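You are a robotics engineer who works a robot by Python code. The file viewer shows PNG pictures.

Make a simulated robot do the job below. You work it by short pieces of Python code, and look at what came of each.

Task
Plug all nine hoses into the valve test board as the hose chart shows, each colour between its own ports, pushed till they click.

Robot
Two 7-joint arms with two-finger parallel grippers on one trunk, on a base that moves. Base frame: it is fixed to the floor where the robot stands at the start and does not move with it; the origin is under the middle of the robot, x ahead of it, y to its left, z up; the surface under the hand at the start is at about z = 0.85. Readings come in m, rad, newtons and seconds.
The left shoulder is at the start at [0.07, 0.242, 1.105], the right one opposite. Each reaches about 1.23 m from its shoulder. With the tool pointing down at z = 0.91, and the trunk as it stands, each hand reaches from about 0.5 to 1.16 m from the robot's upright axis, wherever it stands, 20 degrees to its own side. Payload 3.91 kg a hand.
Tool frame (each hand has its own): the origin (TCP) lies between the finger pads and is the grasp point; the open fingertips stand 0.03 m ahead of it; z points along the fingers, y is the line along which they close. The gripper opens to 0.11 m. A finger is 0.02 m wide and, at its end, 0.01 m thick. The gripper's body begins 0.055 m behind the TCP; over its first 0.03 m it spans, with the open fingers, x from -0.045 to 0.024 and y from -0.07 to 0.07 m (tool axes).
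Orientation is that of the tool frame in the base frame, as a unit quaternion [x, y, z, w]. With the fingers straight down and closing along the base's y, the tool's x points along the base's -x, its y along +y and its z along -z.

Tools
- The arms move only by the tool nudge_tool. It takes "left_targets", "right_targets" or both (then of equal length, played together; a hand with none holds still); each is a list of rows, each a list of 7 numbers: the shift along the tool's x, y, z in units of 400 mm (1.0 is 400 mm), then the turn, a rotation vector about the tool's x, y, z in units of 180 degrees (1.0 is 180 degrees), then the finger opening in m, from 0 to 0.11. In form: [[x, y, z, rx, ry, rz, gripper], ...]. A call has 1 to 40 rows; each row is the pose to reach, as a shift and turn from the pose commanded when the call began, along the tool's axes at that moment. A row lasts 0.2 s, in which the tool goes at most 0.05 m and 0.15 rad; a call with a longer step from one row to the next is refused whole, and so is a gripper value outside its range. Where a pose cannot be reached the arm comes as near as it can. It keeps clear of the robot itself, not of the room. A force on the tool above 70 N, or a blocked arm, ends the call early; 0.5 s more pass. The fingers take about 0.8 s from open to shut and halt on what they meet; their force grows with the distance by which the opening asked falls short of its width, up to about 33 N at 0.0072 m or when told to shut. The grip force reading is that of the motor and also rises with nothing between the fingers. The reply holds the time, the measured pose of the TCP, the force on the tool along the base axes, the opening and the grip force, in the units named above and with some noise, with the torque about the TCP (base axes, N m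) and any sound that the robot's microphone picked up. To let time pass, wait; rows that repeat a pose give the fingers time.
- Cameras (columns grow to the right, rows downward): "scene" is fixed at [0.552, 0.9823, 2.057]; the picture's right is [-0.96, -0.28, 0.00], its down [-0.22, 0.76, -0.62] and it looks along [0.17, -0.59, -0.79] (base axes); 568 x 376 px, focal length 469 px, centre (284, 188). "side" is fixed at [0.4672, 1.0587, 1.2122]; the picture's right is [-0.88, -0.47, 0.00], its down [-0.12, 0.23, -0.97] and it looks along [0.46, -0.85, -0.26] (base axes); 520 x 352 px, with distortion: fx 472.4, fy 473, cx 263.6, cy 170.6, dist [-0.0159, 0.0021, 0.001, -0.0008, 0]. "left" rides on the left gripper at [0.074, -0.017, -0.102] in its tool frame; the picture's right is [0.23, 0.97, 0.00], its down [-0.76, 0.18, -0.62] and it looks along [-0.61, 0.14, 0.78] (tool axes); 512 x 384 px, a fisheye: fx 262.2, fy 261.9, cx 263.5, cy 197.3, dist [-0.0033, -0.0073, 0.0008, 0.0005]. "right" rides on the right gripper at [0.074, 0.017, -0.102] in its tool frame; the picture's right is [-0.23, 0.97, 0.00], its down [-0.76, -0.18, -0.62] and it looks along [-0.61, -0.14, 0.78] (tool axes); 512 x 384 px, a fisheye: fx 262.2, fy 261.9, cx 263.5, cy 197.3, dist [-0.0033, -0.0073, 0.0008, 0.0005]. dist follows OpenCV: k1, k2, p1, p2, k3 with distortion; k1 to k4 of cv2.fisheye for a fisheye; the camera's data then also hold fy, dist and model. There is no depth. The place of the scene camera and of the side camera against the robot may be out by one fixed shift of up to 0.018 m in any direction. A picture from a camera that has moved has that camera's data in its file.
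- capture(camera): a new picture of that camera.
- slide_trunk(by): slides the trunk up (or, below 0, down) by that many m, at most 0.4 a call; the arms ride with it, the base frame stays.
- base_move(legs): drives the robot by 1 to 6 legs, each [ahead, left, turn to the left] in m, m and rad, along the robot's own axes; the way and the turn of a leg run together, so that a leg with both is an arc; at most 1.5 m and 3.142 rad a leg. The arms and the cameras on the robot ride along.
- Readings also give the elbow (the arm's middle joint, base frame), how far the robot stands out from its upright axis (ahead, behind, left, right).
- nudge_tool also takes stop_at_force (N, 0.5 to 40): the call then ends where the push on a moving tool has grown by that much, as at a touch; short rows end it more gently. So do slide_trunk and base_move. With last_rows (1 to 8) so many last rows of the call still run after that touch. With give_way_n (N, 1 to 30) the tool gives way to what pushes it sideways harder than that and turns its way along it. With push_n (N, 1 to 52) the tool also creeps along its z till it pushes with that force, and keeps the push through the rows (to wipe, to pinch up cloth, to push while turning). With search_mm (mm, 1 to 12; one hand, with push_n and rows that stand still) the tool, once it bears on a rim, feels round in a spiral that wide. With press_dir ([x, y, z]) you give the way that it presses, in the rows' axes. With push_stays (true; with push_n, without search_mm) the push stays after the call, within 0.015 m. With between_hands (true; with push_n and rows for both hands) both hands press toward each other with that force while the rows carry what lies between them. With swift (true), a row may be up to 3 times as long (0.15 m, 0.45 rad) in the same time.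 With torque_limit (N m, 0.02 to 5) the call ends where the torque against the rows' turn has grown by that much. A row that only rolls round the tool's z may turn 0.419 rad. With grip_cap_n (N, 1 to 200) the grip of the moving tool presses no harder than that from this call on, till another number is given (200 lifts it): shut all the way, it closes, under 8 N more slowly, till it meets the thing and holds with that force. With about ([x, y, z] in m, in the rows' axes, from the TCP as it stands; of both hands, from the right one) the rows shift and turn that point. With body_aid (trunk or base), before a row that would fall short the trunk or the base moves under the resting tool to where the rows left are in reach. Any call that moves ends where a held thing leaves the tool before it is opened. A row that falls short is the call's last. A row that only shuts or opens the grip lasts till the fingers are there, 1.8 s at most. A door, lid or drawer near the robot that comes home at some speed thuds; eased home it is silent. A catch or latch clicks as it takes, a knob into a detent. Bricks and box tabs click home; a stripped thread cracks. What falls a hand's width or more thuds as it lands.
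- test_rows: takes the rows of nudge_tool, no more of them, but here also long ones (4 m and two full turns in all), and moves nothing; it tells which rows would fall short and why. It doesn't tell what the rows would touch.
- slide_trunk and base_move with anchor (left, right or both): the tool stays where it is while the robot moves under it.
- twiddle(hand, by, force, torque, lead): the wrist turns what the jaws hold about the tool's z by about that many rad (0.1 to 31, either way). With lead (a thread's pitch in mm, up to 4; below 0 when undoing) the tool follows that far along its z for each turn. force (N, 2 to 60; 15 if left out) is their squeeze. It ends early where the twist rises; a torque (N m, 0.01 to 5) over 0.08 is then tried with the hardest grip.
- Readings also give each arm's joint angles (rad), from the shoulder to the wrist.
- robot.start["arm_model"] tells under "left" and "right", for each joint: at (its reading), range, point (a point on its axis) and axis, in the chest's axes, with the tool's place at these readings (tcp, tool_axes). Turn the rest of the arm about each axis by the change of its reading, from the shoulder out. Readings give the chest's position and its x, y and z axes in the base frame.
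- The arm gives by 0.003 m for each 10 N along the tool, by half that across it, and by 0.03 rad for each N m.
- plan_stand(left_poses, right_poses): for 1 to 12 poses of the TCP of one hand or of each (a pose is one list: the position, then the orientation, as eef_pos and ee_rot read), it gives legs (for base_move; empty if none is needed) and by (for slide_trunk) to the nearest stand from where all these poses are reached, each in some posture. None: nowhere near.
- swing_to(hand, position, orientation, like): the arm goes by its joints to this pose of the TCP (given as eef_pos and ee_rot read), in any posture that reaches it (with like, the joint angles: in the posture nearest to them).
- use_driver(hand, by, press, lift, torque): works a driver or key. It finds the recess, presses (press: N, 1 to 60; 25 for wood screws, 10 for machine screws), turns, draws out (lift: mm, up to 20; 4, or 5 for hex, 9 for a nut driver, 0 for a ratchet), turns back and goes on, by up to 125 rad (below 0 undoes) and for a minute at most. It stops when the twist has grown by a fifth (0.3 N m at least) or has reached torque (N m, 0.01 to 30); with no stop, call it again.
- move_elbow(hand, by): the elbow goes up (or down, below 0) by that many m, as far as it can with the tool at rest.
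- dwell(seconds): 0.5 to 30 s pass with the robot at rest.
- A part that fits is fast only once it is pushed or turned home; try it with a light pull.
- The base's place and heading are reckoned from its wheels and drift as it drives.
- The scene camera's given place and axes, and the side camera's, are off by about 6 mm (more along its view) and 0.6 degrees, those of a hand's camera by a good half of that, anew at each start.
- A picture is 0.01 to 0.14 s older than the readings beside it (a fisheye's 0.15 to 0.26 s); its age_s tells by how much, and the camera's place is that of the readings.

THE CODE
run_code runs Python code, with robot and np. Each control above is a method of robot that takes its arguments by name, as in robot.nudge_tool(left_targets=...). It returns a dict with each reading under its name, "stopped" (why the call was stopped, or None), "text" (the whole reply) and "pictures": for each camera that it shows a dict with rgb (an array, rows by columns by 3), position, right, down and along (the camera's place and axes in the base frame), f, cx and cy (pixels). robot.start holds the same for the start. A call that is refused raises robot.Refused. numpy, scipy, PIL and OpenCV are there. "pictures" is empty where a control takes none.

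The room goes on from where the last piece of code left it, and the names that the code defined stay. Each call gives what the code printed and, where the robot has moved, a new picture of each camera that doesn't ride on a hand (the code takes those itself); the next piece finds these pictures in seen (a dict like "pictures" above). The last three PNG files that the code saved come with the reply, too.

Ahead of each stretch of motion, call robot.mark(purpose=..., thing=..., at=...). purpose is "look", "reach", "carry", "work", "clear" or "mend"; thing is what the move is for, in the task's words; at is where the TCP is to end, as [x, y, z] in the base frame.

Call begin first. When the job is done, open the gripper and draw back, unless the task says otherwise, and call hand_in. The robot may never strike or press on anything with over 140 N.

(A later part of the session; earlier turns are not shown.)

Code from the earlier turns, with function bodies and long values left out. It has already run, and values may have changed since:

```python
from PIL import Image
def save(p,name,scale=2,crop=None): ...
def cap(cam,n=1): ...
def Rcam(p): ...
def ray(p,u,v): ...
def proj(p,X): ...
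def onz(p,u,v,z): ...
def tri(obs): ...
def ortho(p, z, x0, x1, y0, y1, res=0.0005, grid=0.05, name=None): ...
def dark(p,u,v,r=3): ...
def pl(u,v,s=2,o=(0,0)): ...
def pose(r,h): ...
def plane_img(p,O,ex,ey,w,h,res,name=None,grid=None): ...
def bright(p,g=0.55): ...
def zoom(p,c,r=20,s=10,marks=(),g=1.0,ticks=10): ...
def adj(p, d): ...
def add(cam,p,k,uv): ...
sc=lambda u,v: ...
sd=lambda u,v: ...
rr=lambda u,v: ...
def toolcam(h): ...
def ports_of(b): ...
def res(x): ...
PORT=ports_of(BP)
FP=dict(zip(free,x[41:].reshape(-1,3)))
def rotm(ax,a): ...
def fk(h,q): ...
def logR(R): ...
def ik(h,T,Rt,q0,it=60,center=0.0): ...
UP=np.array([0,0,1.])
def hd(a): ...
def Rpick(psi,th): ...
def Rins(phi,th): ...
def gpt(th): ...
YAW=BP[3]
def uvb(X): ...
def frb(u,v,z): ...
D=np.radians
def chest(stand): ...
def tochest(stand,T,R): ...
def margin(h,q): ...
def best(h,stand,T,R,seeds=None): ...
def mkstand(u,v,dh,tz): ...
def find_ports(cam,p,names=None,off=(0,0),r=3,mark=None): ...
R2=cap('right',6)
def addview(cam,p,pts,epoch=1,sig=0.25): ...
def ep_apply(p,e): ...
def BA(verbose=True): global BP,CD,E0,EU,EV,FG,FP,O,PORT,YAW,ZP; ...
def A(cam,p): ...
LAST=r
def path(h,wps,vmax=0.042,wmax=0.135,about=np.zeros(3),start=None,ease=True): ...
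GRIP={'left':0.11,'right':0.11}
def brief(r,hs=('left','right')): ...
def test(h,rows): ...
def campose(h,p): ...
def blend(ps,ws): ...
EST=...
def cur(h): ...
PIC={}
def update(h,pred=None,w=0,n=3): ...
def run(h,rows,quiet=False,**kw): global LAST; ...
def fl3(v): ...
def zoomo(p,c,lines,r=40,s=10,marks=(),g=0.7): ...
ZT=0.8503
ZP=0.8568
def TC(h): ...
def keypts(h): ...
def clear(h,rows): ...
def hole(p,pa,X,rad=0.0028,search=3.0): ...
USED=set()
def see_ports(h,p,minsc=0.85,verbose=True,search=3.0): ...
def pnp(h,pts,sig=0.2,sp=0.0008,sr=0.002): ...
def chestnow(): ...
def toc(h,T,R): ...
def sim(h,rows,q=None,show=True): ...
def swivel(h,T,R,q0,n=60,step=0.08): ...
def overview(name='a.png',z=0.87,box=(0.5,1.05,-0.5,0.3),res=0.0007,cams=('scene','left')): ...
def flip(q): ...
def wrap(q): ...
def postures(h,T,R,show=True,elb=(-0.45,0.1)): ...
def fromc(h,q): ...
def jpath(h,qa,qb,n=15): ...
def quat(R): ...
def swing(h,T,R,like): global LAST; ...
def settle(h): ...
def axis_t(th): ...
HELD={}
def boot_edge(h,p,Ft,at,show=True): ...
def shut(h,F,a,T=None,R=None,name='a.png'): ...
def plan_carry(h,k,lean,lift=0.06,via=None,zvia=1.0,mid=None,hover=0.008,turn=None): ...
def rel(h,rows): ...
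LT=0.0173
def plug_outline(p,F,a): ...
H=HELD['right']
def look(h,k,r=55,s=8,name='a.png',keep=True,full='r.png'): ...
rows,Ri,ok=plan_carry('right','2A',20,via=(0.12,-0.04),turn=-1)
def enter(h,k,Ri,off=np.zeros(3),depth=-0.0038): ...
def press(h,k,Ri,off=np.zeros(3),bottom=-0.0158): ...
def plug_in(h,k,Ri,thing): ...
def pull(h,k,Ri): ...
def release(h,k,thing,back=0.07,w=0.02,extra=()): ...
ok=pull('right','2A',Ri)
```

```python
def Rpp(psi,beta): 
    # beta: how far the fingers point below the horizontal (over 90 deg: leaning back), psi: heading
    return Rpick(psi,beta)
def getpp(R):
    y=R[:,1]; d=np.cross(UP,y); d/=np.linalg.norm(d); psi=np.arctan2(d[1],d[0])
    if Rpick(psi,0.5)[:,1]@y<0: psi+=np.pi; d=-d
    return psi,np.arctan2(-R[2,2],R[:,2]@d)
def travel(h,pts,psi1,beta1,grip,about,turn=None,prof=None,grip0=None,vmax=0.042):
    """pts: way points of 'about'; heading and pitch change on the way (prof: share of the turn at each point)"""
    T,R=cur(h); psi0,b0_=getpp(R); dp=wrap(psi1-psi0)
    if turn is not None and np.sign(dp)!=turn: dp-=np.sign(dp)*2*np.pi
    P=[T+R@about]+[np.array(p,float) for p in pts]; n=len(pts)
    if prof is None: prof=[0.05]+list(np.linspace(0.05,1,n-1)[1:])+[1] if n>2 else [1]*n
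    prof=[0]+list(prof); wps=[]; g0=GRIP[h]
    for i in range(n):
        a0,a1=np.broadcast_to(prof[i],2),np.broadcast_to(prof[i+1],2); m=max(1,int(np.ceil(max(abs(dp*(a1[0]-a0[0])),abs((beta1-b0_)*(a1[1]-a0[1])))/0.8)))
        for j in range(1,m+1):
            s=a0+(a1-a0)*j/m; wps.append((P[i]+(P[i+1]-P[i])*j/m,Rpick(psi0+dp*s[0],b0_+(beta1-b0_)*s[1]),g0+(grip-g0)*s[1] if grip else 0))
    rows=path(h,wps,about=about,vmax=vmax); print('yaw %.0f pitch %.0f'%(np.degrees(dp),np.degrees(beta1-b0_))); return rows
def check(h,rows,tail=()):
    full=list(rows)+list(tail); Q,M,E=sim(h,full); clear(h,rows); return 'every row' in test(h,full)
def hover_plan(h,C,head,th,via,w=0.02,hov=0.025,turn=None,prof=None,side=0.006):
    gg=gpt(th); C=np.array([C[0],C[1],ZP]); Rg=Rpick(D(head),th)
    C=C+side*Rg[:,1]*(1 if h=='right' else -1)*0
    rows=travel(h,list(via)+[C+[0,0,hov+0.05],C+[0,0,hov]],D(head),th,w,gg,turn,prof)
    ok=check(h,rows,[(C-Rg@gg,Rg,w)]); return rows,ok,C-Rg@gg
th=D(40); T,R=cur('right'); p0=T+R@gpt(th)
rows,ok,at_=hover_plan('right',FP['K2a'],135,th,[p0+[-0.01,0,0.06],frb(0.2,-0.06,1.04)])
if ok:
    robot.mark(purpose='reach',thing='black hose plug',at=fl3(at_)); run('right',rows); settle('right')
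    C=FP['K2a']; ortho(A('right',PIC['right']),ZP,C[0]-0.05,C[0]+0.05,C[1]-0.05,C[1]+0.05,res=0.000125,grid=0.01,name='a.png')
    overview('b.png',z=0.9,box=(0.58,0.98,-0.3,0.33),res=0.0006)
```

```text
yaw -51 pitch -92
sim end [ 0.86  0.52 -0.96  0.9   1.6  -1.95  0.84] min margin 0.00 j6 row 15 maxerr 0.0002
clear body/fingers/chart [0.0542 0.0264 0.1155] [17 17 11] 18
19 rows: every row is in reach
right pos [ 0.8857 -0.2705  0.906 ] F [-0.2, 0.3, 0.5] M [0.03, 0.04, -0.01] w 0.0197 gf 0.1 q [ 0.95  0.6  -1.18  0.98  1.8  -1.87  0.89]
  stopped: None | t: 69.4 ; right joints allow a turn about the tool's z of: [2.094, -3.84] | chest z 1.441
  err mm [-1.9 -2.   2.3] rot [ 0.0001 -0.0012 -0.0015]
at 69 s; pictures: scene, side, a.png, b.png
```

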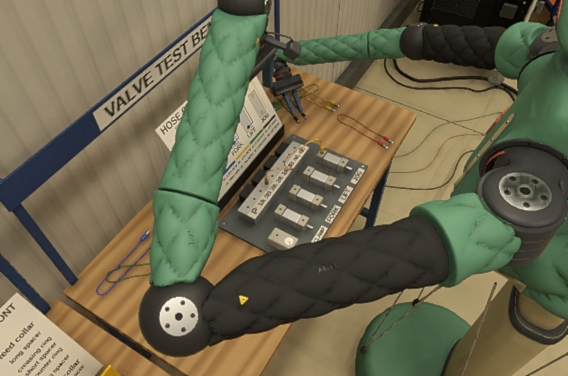

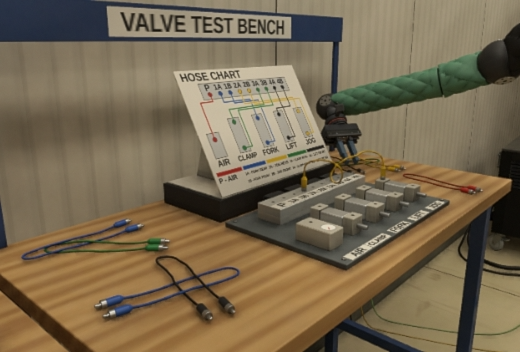

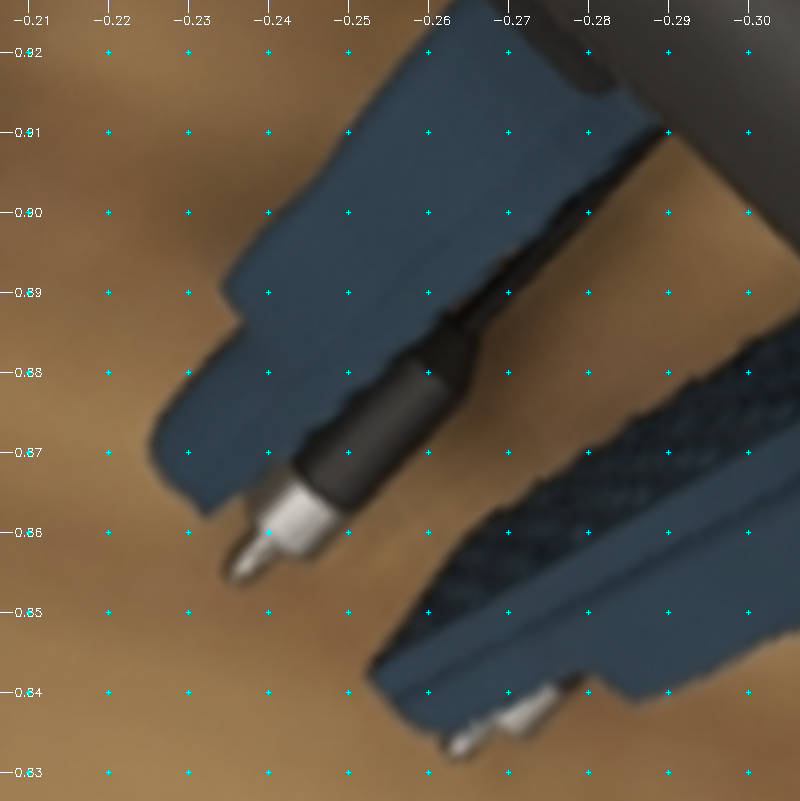

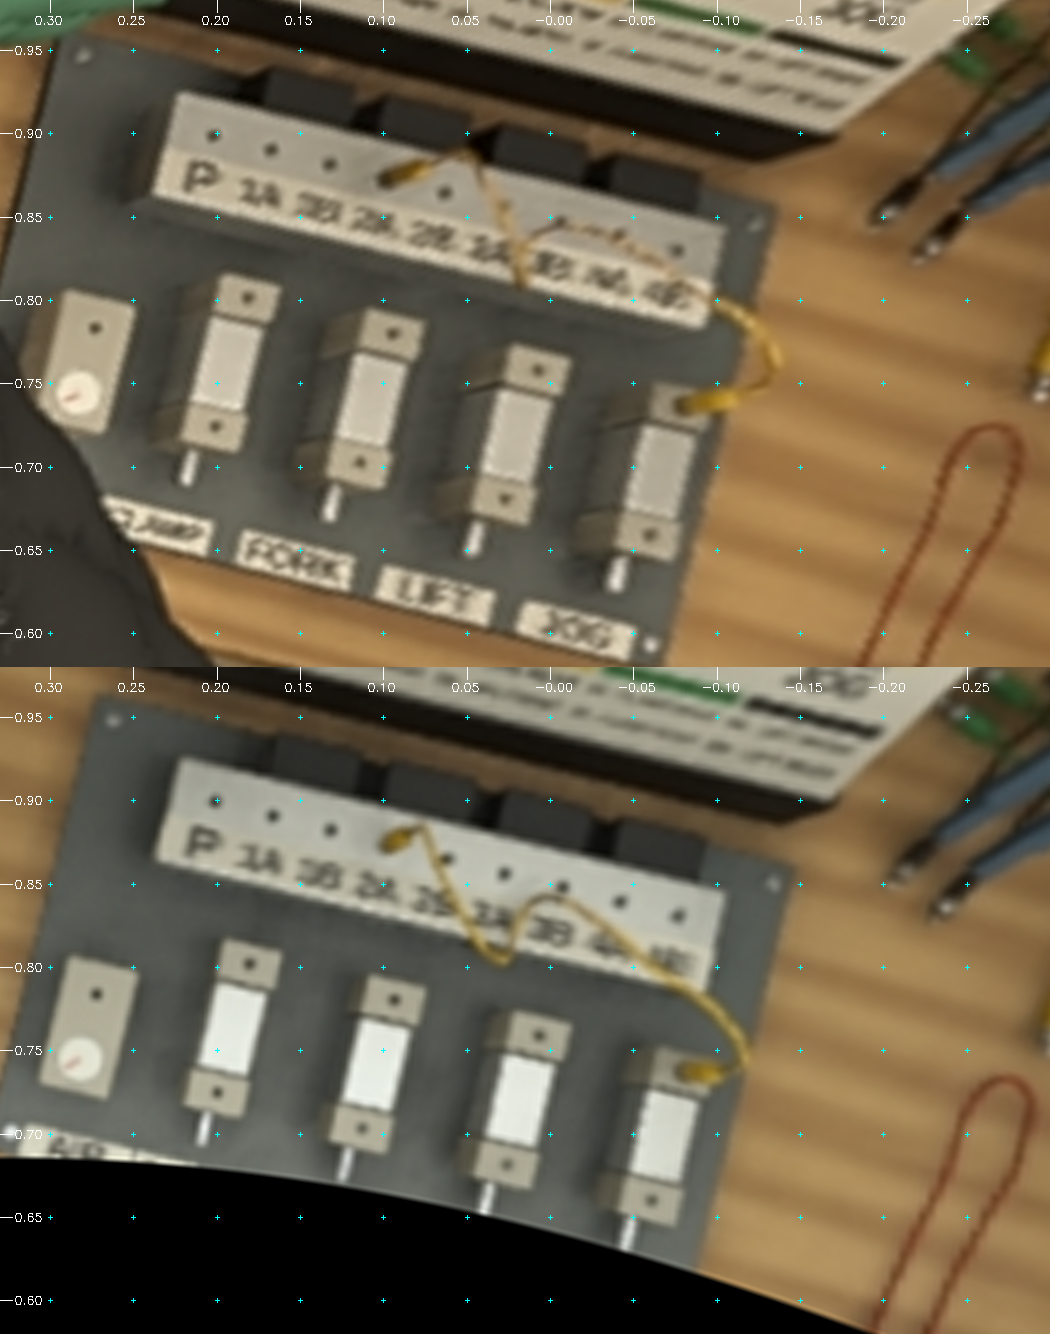

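```python
def grasp(h,tip,tail,th,s=0.0112,w=None,dz=0.0):
    tip=np.r_[tip,ZP+dz]; tail=np.r_[tail,ZP+dz]; a=(tip-tail)/np.linalg.norm(tip-tail); print('len',np.linalg.norm(tip-tail),'head',np.degrees(np.arctan2(a[1],a[0])))
    F=(tip+tail)/2+a*(0.0255-LT)/2; gg=gpt(th); Rg=Rpick(np.arctan2(a[1],a[0]),th); G=F-s*a; G[2]=ZT+0.0053+0.0006+dz; w=w or GRIP[h]
    rows=path(h,[(G+[0,0,0.012],Rg,w),(G,Rg,w)],about=gg,vmax=0.008)
    run(h,rows); settle(h)
    Image.fromarray(zoomo(PIC[h],(263,165),plug_outline(A(h,PIC[h]),F,a),r=48,s=8)).save('b.png')
    T,R=cur(h); e=G-(T+R@gg); Fz=LAST[h+'_ft_force'][2]; print('left to go mm',np.round(e*1e3,1))
    if LAST['stopped'] or Fz>8: print('CHECK'); return None
    if Fz>2: shut(h,F,a,T+[0,0,Fz/4000],R)
    elif e[2]<-0.0007: shut(h,F,a,T+[0,0,e[2]],R)
    else: shut(h,F,a)
    H=HELD[h]; H['tip']=H['Ft']+LT*H['at']; return H
def carry_plan(h,k,lean,via,turn=None,prof=None,hover=0.009,over=0.06):
    H=HELD[h]; X=PORT[k]; psi=YAW+D(lean)+np.pi; Ri=Rins(YAW+D(lean),H['th']); T,R=cur(h); p0=T+R@H['tip']
    pts=[p0+v if abs(v[2])<0.5 else v for v in map(np.array,via)]+[X+[0,0,over],X+[0,0,hover]]
    rows=travel(h,pts,psi,H['th']+np.pi/2,0,H['tip'],turn,prof)
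    ok=check(h,rows,[(X+[0,0,z]-Ri@H['tip'],Ri,0) for z in (0,-0.008,-0.017)]); return rows,Ri,ok
H=grasp('right',(0.8540,-0.2352),(0.8852,-0.2637),th)
rows,Ri,ok=carry_plan('right','4B',25,[(0,0,0.05),frb(0.22,0.02,0.97)])
```

```text
len 0.04225742538300222 head 137.58950184724094
right pos [ 0.887  -0.2666  0.877 ] F [0.0, -1.0, 0.5] M [-0.05, 0.01, -0.03] w 0.0197 gf 0.0 q [ 0.94  0.56 -1.2   0.91  1.77 -1.88  0.81]
  stopped: None | t: 70.9 ; right joints allow a turn about the tool's z of: [2.269, -3.665] | chest z 1.441
  err mm [-0.4 -1.  -0.9] rot [ 0.0016  0.0031 -0.0031]

left to go mm [0.1 0.3 0.3]
right pos [ 0.885  -0.2673  0.8776] F [-1.4, 0.3, 2.8] M [0.03, 0.09, -0.01] w 0.0114 gf 32.8 q [ 0.94  0.56 -1.19  0.92  1.76 -1.87  0.81]
  stopped: None | t: 71.4 ; right joints allow a turn about the tool's z of: [2.269, -3.665] | chest z 1.4404
  err mm [-1.1 -0.7 -0.8] rot [ 0.0018 -0.0044 -0.0002]

ds -0.0015 axis over low corner 0.0068 edge ahead of low corner 0.0097
yaw 54 pitch 90
sim end [ 0.76  0.88 -1.36  2.02  0.38 -0.91  0.93] min margin 0.13 j6 row 0 maxerr 0.0002
clear body/fingers/chart [0.05   0.0201 0.0278] [0 0 5] 17
20 rows: every row is in reach
at 73 s; pictures: scene, side, b.png, a.png
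```

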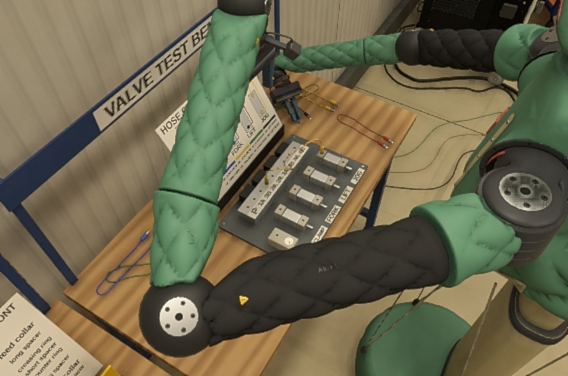

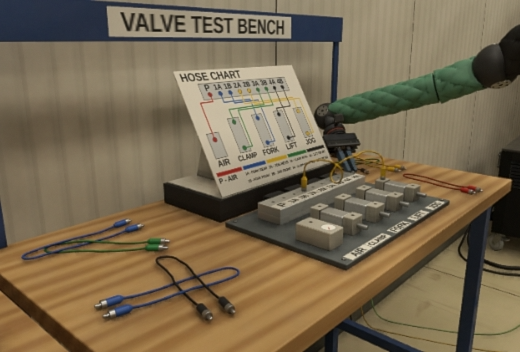

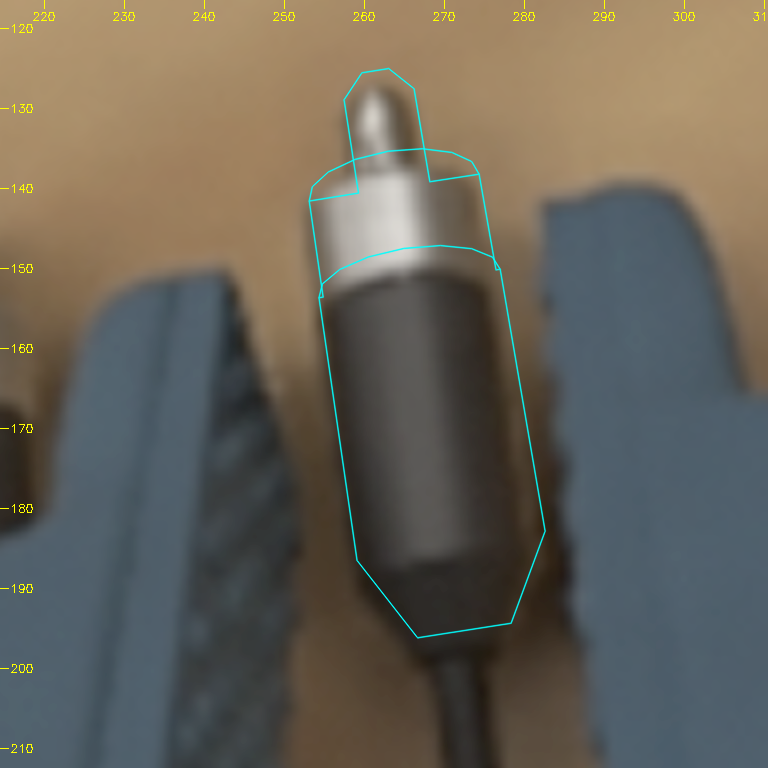

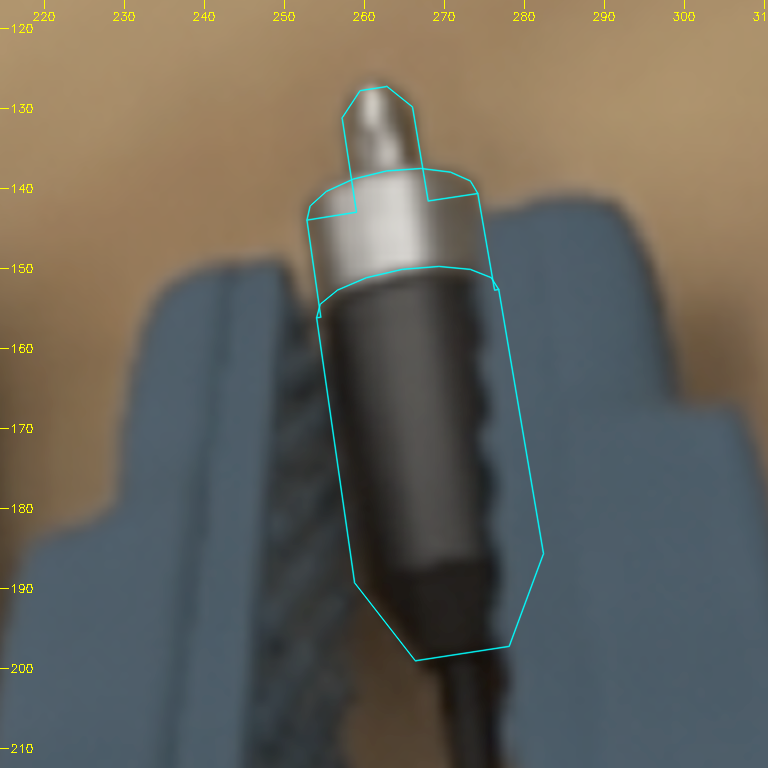

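```python
rows,Ri,ok=carry_plan('right','4B',25,[(-0.01,0,0.05),frb(0.245,-0.005,0.97)],prof=[0.08,0.6,1,1])
if ok:
    robot.mark(purpose='carry',thing='black hose to port 4B',at=fl3(PORT['4B']-Ri@H['tip']))
    run('right',rows); look('right','4B'); overview('b.png',z=ZP,box=(0.62,1.05,-0.5,0.1),res=0.0007)
```

```text
yaw 54 pitch 90
sim end [ 0.75  0.88 -1.35  2.02  0.38 -0.91  0.92] min margin 0.14 j6 row 0 maxerr 0.0002
clear body/fingers/chart [0.0502 0.0193 0.033 ] [0 0 5] 17
20 rows: every row is in reach
right pos [ 0.8105 -0.0804  0.9501] F [-0.1, -0.4, -0.4] M [-0.01, -0.02, 0.02] w 0.0116 gf 33.4 q [ 0.79  0.9  -1.35  2.05  0.41 -0.94  0.93]
  stopped: None | t: 79.3 ; right joints allow a turn about the tool's z of: [3.316, -4.887] | chest z 1.4408
  err mm [ 0.2  1.2 -1.1] rot [ 0.0023  0.0005 -0.0044]
P[-0.6 -0.4]0.95 1B[-1.6  0. ]0.86 2B[-0.9 -0.2]0.95 3B[-0.9  0. ]0.95 4A[-1.2  0.2]0.93 LIFTr[-1.2 -0.3]0.89 
pnp n 6 d mm [-0.   0.6 -0. ] rot [0.0022 0.0002 0.0012] rms 0.26 max 0.84
tip mm [0.1 1.5 8.3]
at 80 s; pictures: scene, side, a.png, r.png, b.png
```

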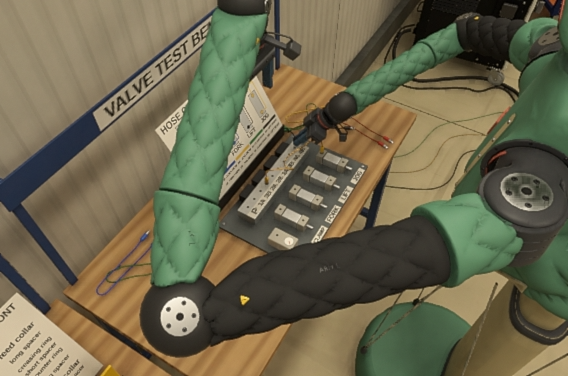

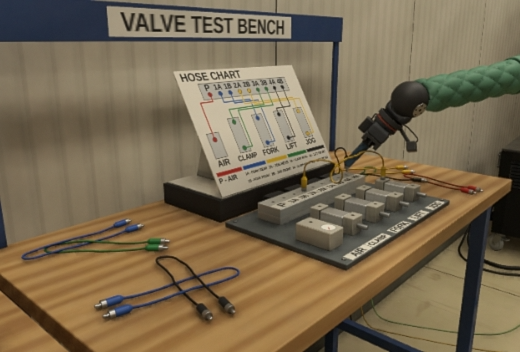

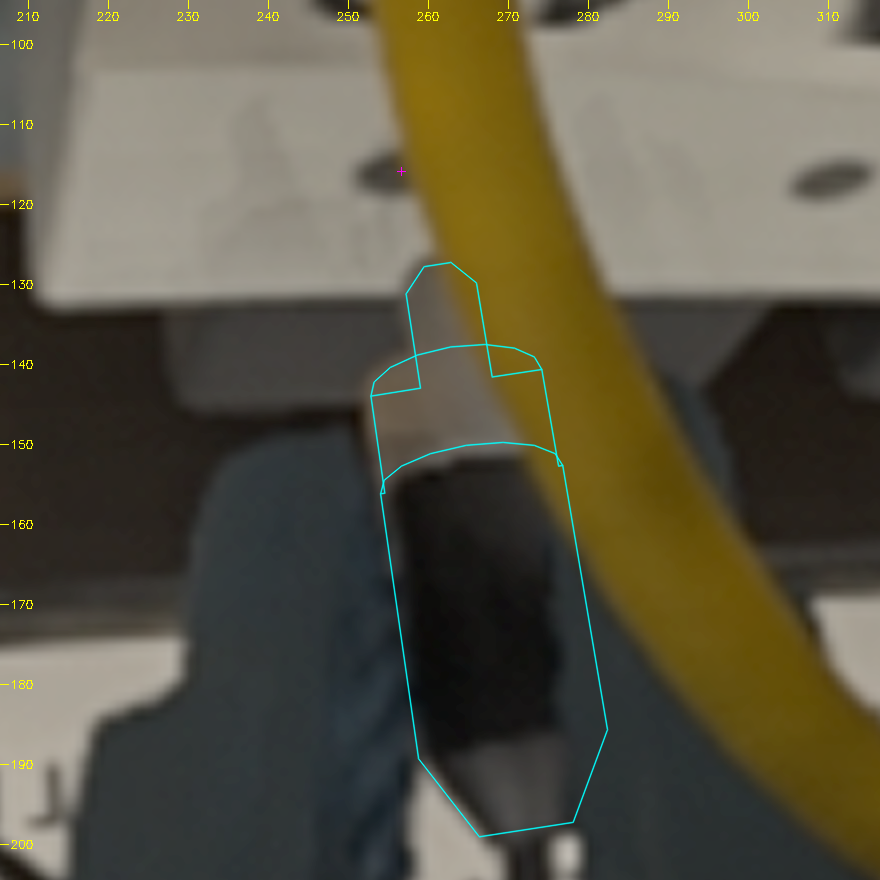

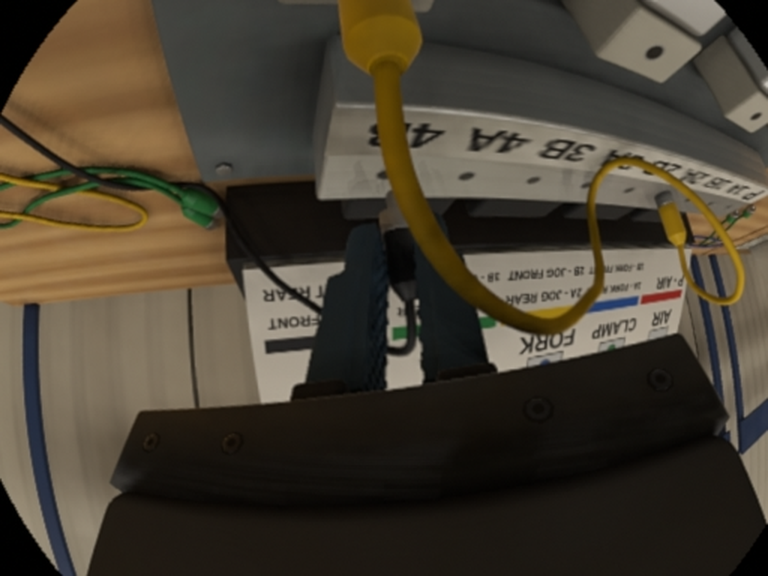

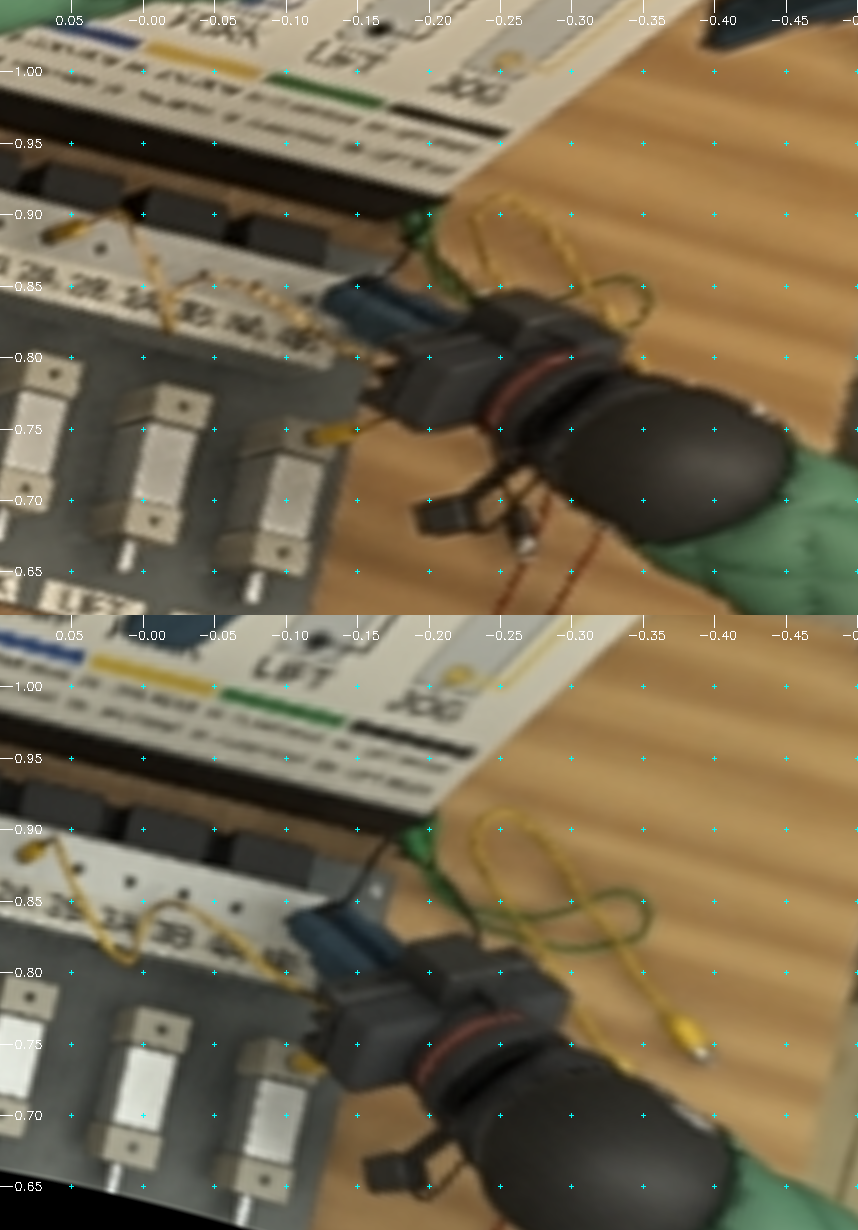

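```python
def see_ports(h,p,minsc=0.88,verbose=False,search=3.75):
    pa=A(h,p); out={}; dd={}
    for k in PORT:
        if k in USED: continue
        o=hole(p,pa,PORT[k],search=search)
        if o is None: continue
        if o[1]>minsc and o[2]>0.035: out[k]=tuple(o[0]); dd[k]=o[0]-proj(pa,PORT[k])
    if len(out)>=4:
        med=np.median(list(dd.values()),0); out={k:v for k,v in out.items() if np.linalg.norm(dd[k]-med)<2.5}
    if verbose or len(out)<4: print({k:np.round(dd[k],1) for k in out})
    return out
def brief(r,hs=('left','right')):
    for h in hs:
        T,R=pose(r,h); print(h,'pos',T,'F',r[h+'_ft_force'],'M',r[h+'_moment'],'w',r[h+'_gripper_width'],'q',np.round(r[h+'_joint angles'],2))
    extra=[l for l in r['text'].split('\n') if not any(l.startswith(s) for s in ('left_','right_','trunk travel','robot x','stands out','chest','left joints','right joints'))]
    print('  ',' ; '.join(extra))
ok=plug_in('right','4B',Ri,'black hose into port 4B')
if ok:
    release('right','4B','black hose at port 4B',back=0.08); save(PIC['right'],'r.png',2); overview('b.png',z=ZP,box=(0.55,1.0,-0.5,0.1),res=0.0006)
```

```text
right pos [ 0.8122 -0.082   0.9396] F [0.3, -1.8, 2.3] M [-0.05, -0.06, 0.0] w 0.0116 q [ 0.78  0.89 -1.35  2.04  0.39 -0.93  0.92]
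   t: 81.9
  err mm [ 1.4 -0.3  1.5] rot [-0.0083 -0.0015  0.0037]
pnp n 6 d mm [0.5 0.3 1.2] rot [-0.0015 -0.001   0.0043] rms 0.08 max 0.14
tip mm [ 1.   0.2 -2. ]
right pos [ 0.8109 -0.0816  0.9337] F [0.8, 1.5, 14.4] M [0.19, -0.32, 0.05] w 0.0116 q [ 0.76  0.89 -1.34  2.02  0.37 -0.91  0.93]
   t: 84.0 ; heard: snap
  err mm [-0.5 -0.1  6.9] rot [ 0.0056 -0.0138 -0.0017]
pnp n 5 d mm [ 0.   0.3 -1.2] rot [0.0001 0.0026 0.0014] rms 0.13 max 0.23
tip mm [ 1.1  0.3 -9.9]
right pos [ 0.8113 -0.0815  0.934 ] F [3.3, 1.0, -2.7] M [0.11, -0.12, 0.06] w 0.0116 q [ 0.76  0.89 -1.34  2.03  0.38 -0.92  0.93]
   t: 85.0
  err mm [-1.   0.1 -1.3] rot [ 0.0036 -0.0029 -0.0044]
pnp n 5 d mm [ 0.3  0.2 -1.5] rot [ 0.0041 -0.0007  0.0022] rms 0.07 max 0.12
tip mm [ 1.1  0.2 -9.9]
HOLDS 4B
right pos [ 0.759  -0.0922  0.9931] F [0.3, -0.5, 0.3] M [0.0, 0.01, 0.02] w 0.0194 q [ 0.78  1.   -1.34  2.2   0.42 -0.99  0.96]
   t: 87.1
  err mm [-2.6 -0.6  1.2] rot [-0.0012  0.0003 -0.0061]
pnp n 8 d mm [-0.4  0.7  0.4] rot [0.0008 0.0005 0.0017] rms 0.09 max 0.21
at 87 s; pictures: scene, side, a.png, r.png, b.png
```

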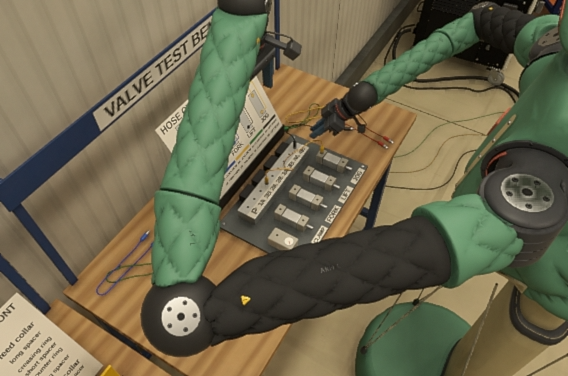

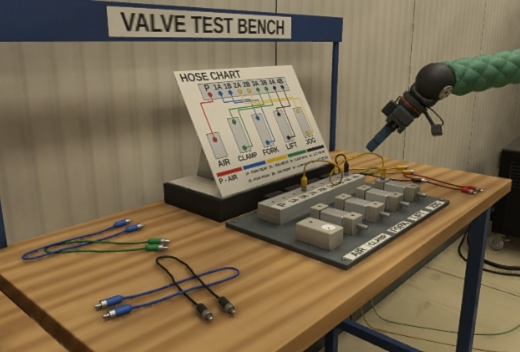

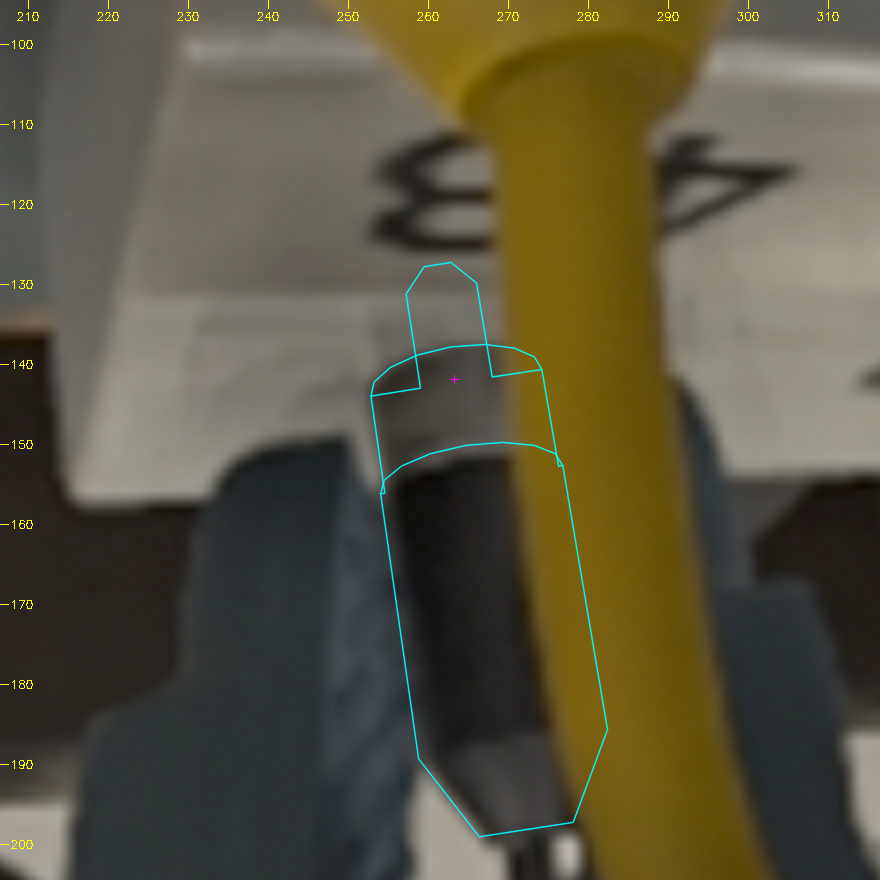

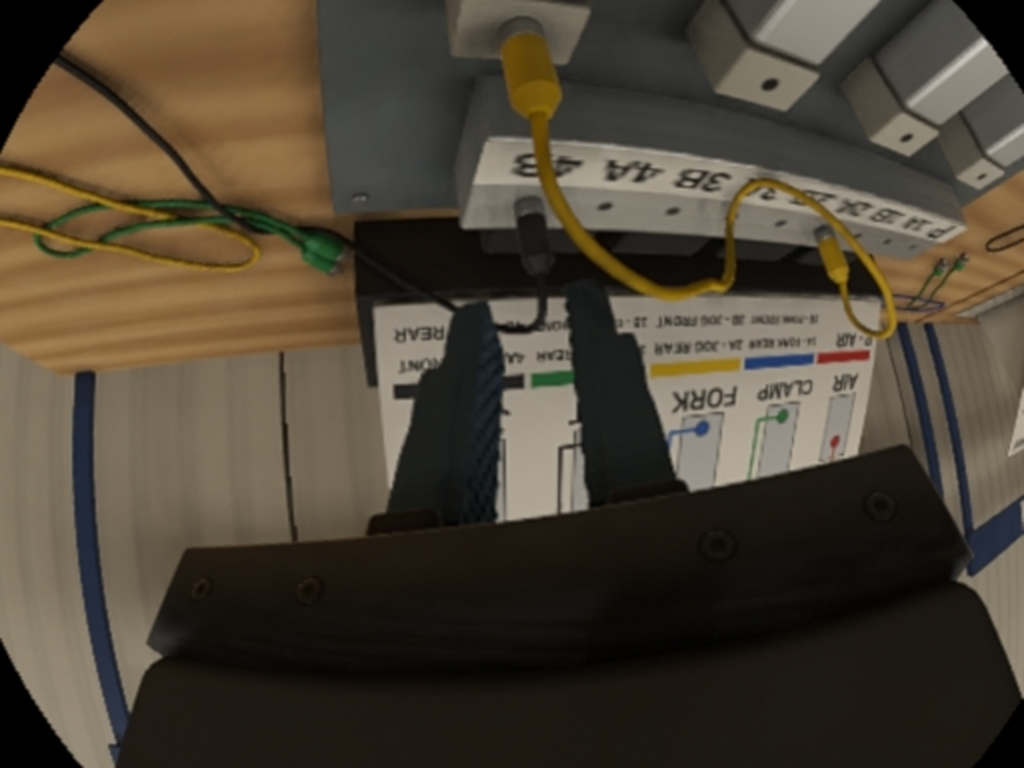

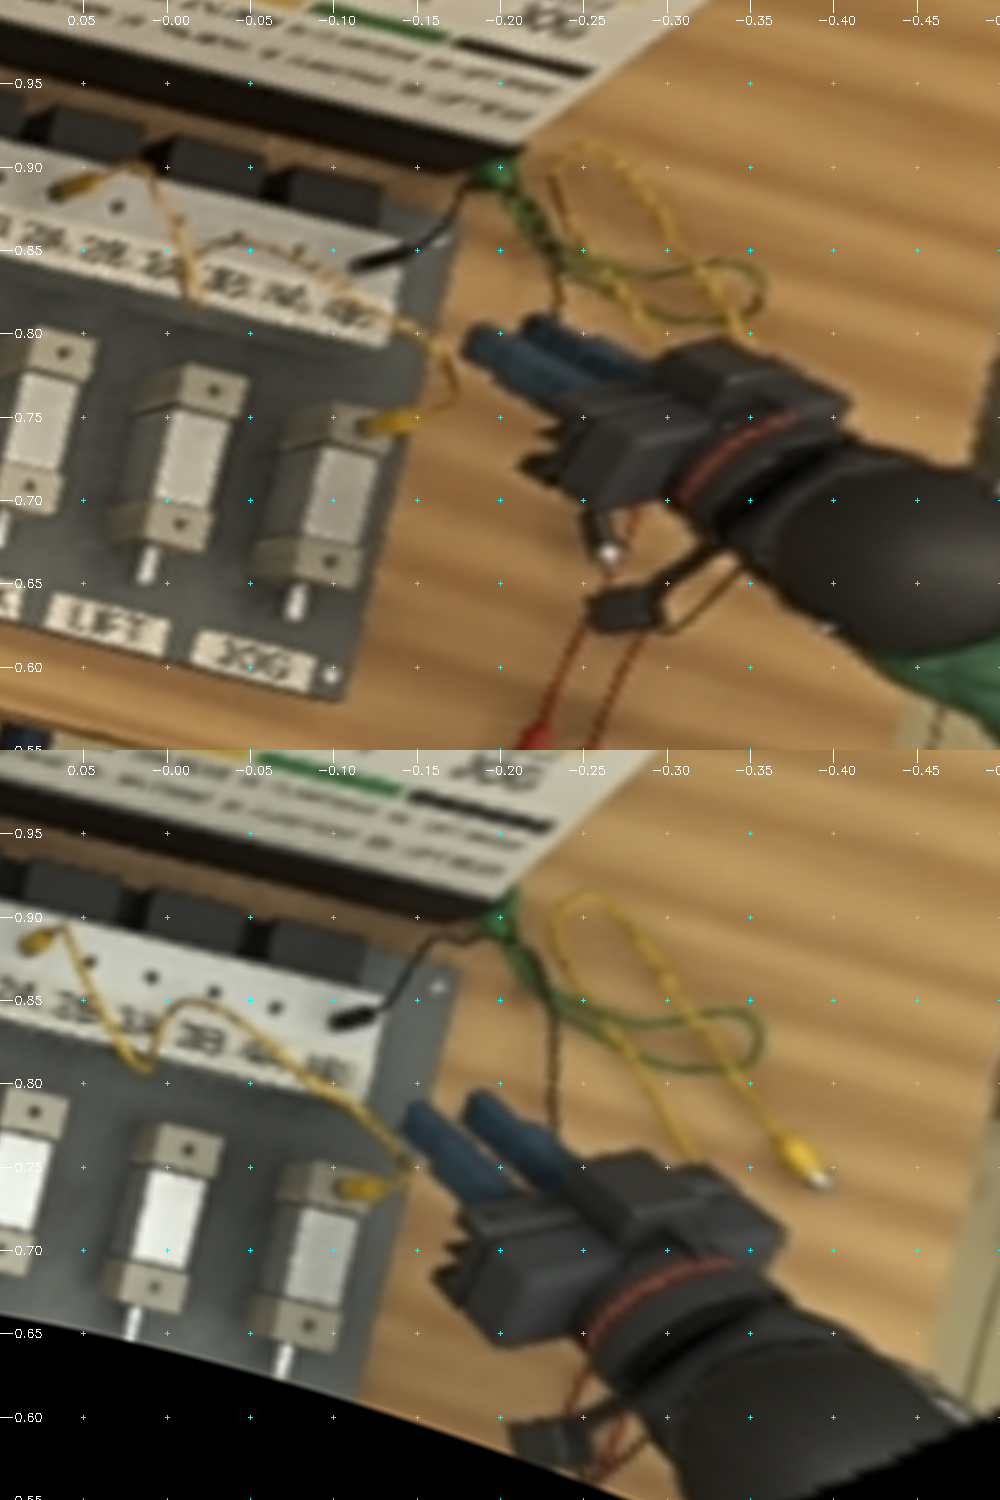

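```python
p=cap('right',10); save(bright(p,0.75),'a.png',8,(0,70,200,160))
update('left',EST['left'],8,n=10); save(bright(PIC['left'],0.8),'b.png',12,(40,50,130,130))
save(bright(R2,0.8),'c.png',8,(140,140,290,230))
```

```text
at 87 s; pictures: a.png, b.png, c.png
```

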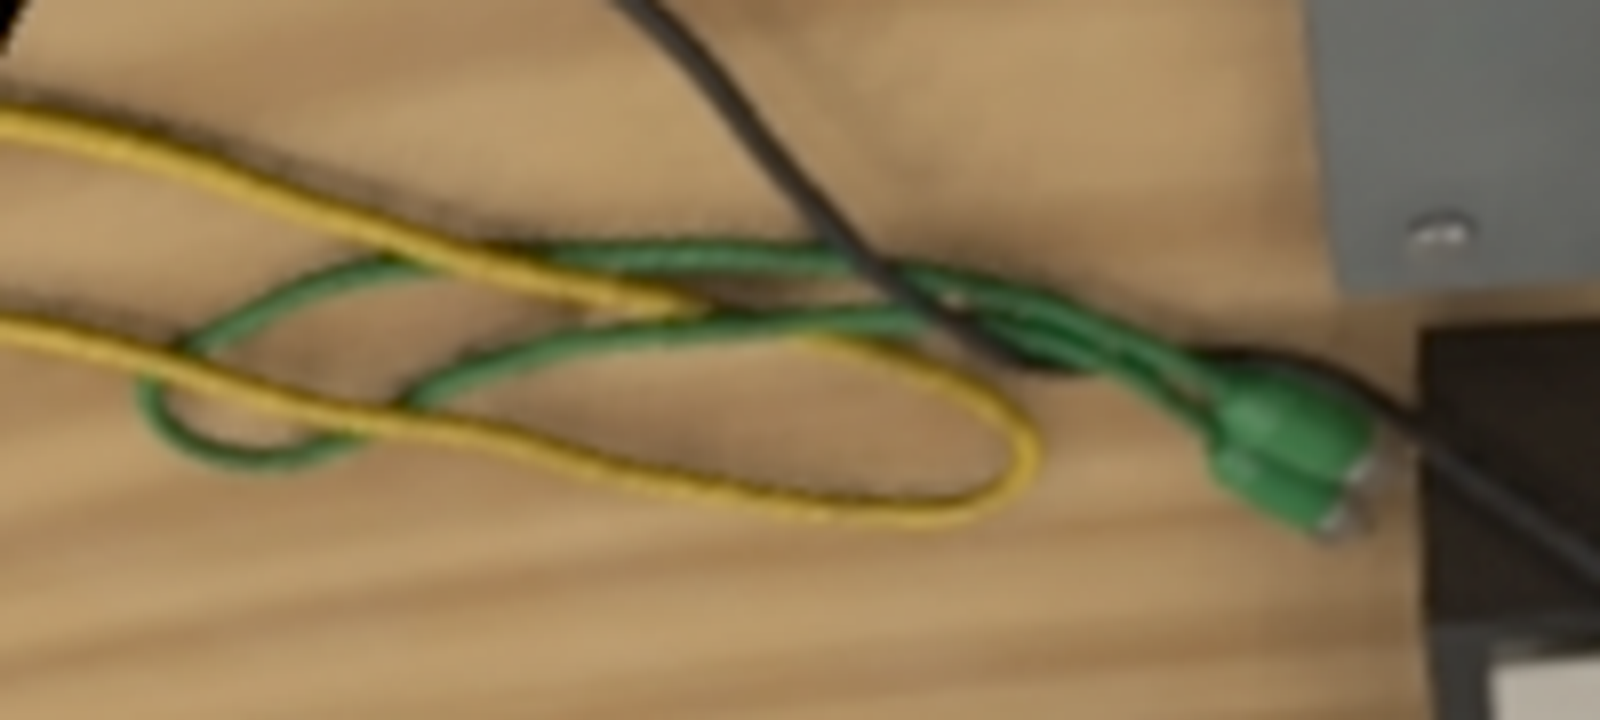

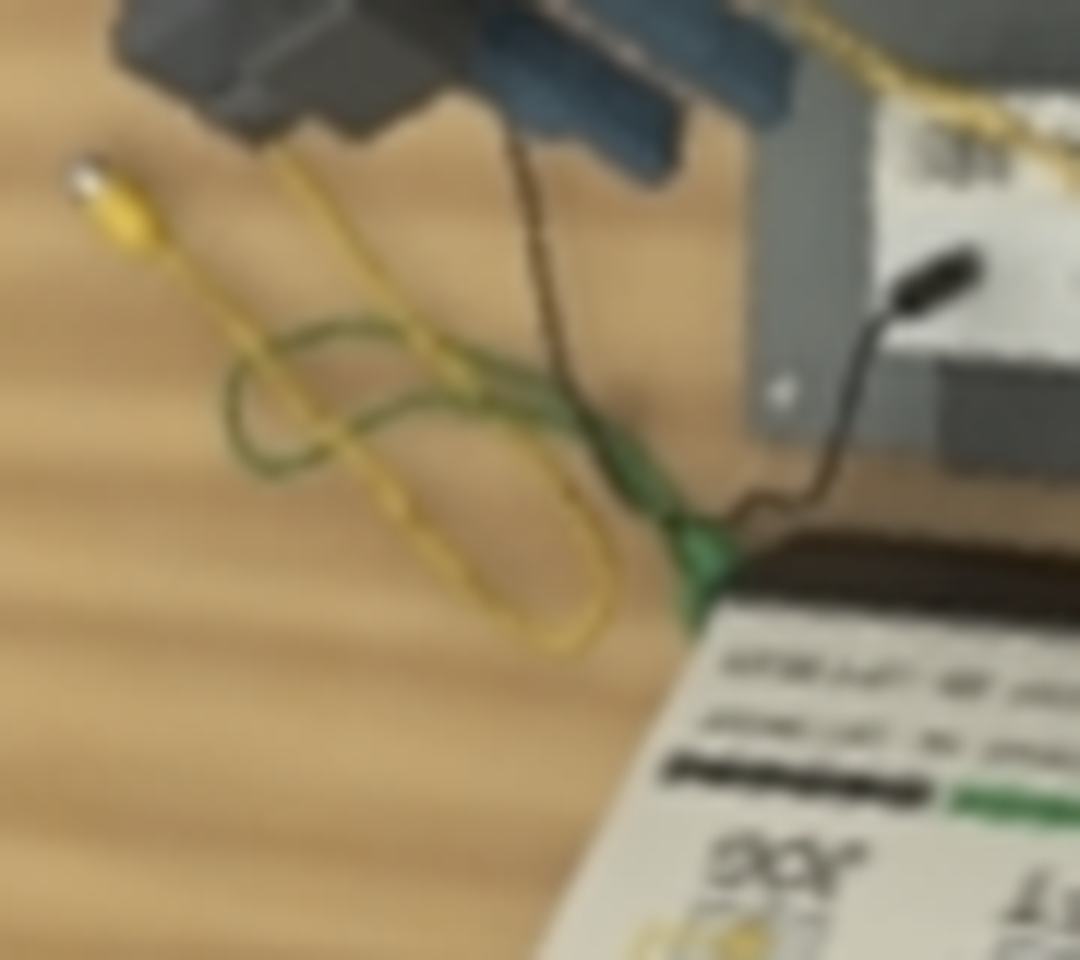

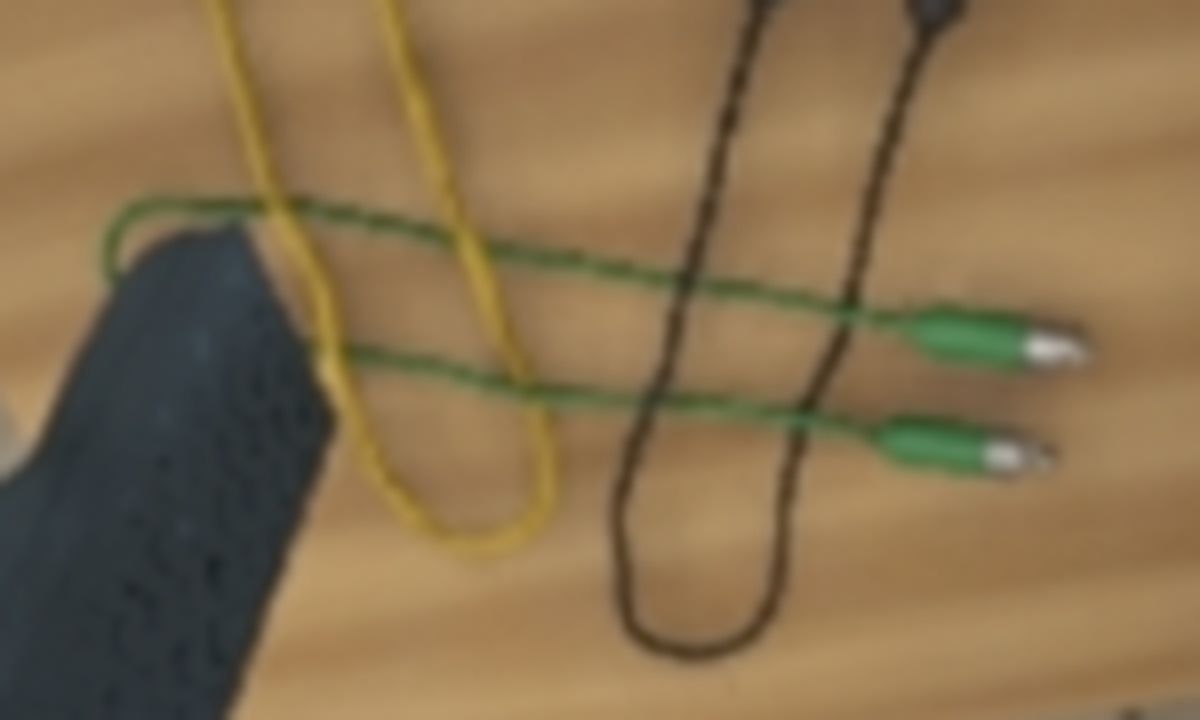

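```python
tipc=np.array([0,0,0.03]); T,R=cur('right'); p0=T+R@tipc
Cg=np.array([0.826,-0.356,ZT])
rows=travel('right',[p0+[0,-0.03,0.05],Cg+[0,0.04,0.14],Cg+[0,0,0.05]],D(180),D(90),0.022,tipc,prof=[0.1,0.9,1])
if check('right',rows):
    robot.mark(purpose='mend',thing='green hose, to free it from the black and yellow ones',at=fl3(Cg+[0,0,0.031]))
    run('right',rows); settle('right'); save(PIC['right'],'r.png',2)
    ortho(A('right',PIC['right']),ZT+0.003,0.76,0.93,-0.42,-0.16,res=0.0002,grid=0.02,name='a.png')
    overview('b.png',z=ZP,box=(0.55,1.0,-0.5,0.1),res=0.0006)
```

```text
yaw -11 pitch -40
sim end [ 1.01  0.98 -1.38  1.61  1.24 -1.3   0.39] min margin 0.28 j4 row 1 maxerr 0.0001
clear body/fingers/chart [0.1296 0.0503 0.147 ] [ 0 10  0] 11
11 rows: every row is in reach
right pos [ 0.8241 -0.3566  0.9315] F [0.6, 0.0, -0.1] M [-0.06, 0.03, 0.03] w 0.0216 q [ 1.    0.99 -1.36  1.61  1.24 -1.3   0.4 ]
   t: 90.4
  err mm [-1.2 -0.3  0.1] rot [-0.0013 -0.0024 -0.0032]
{}
at 90 s; pictures: scene, side, r.png, a.png, b.png
```

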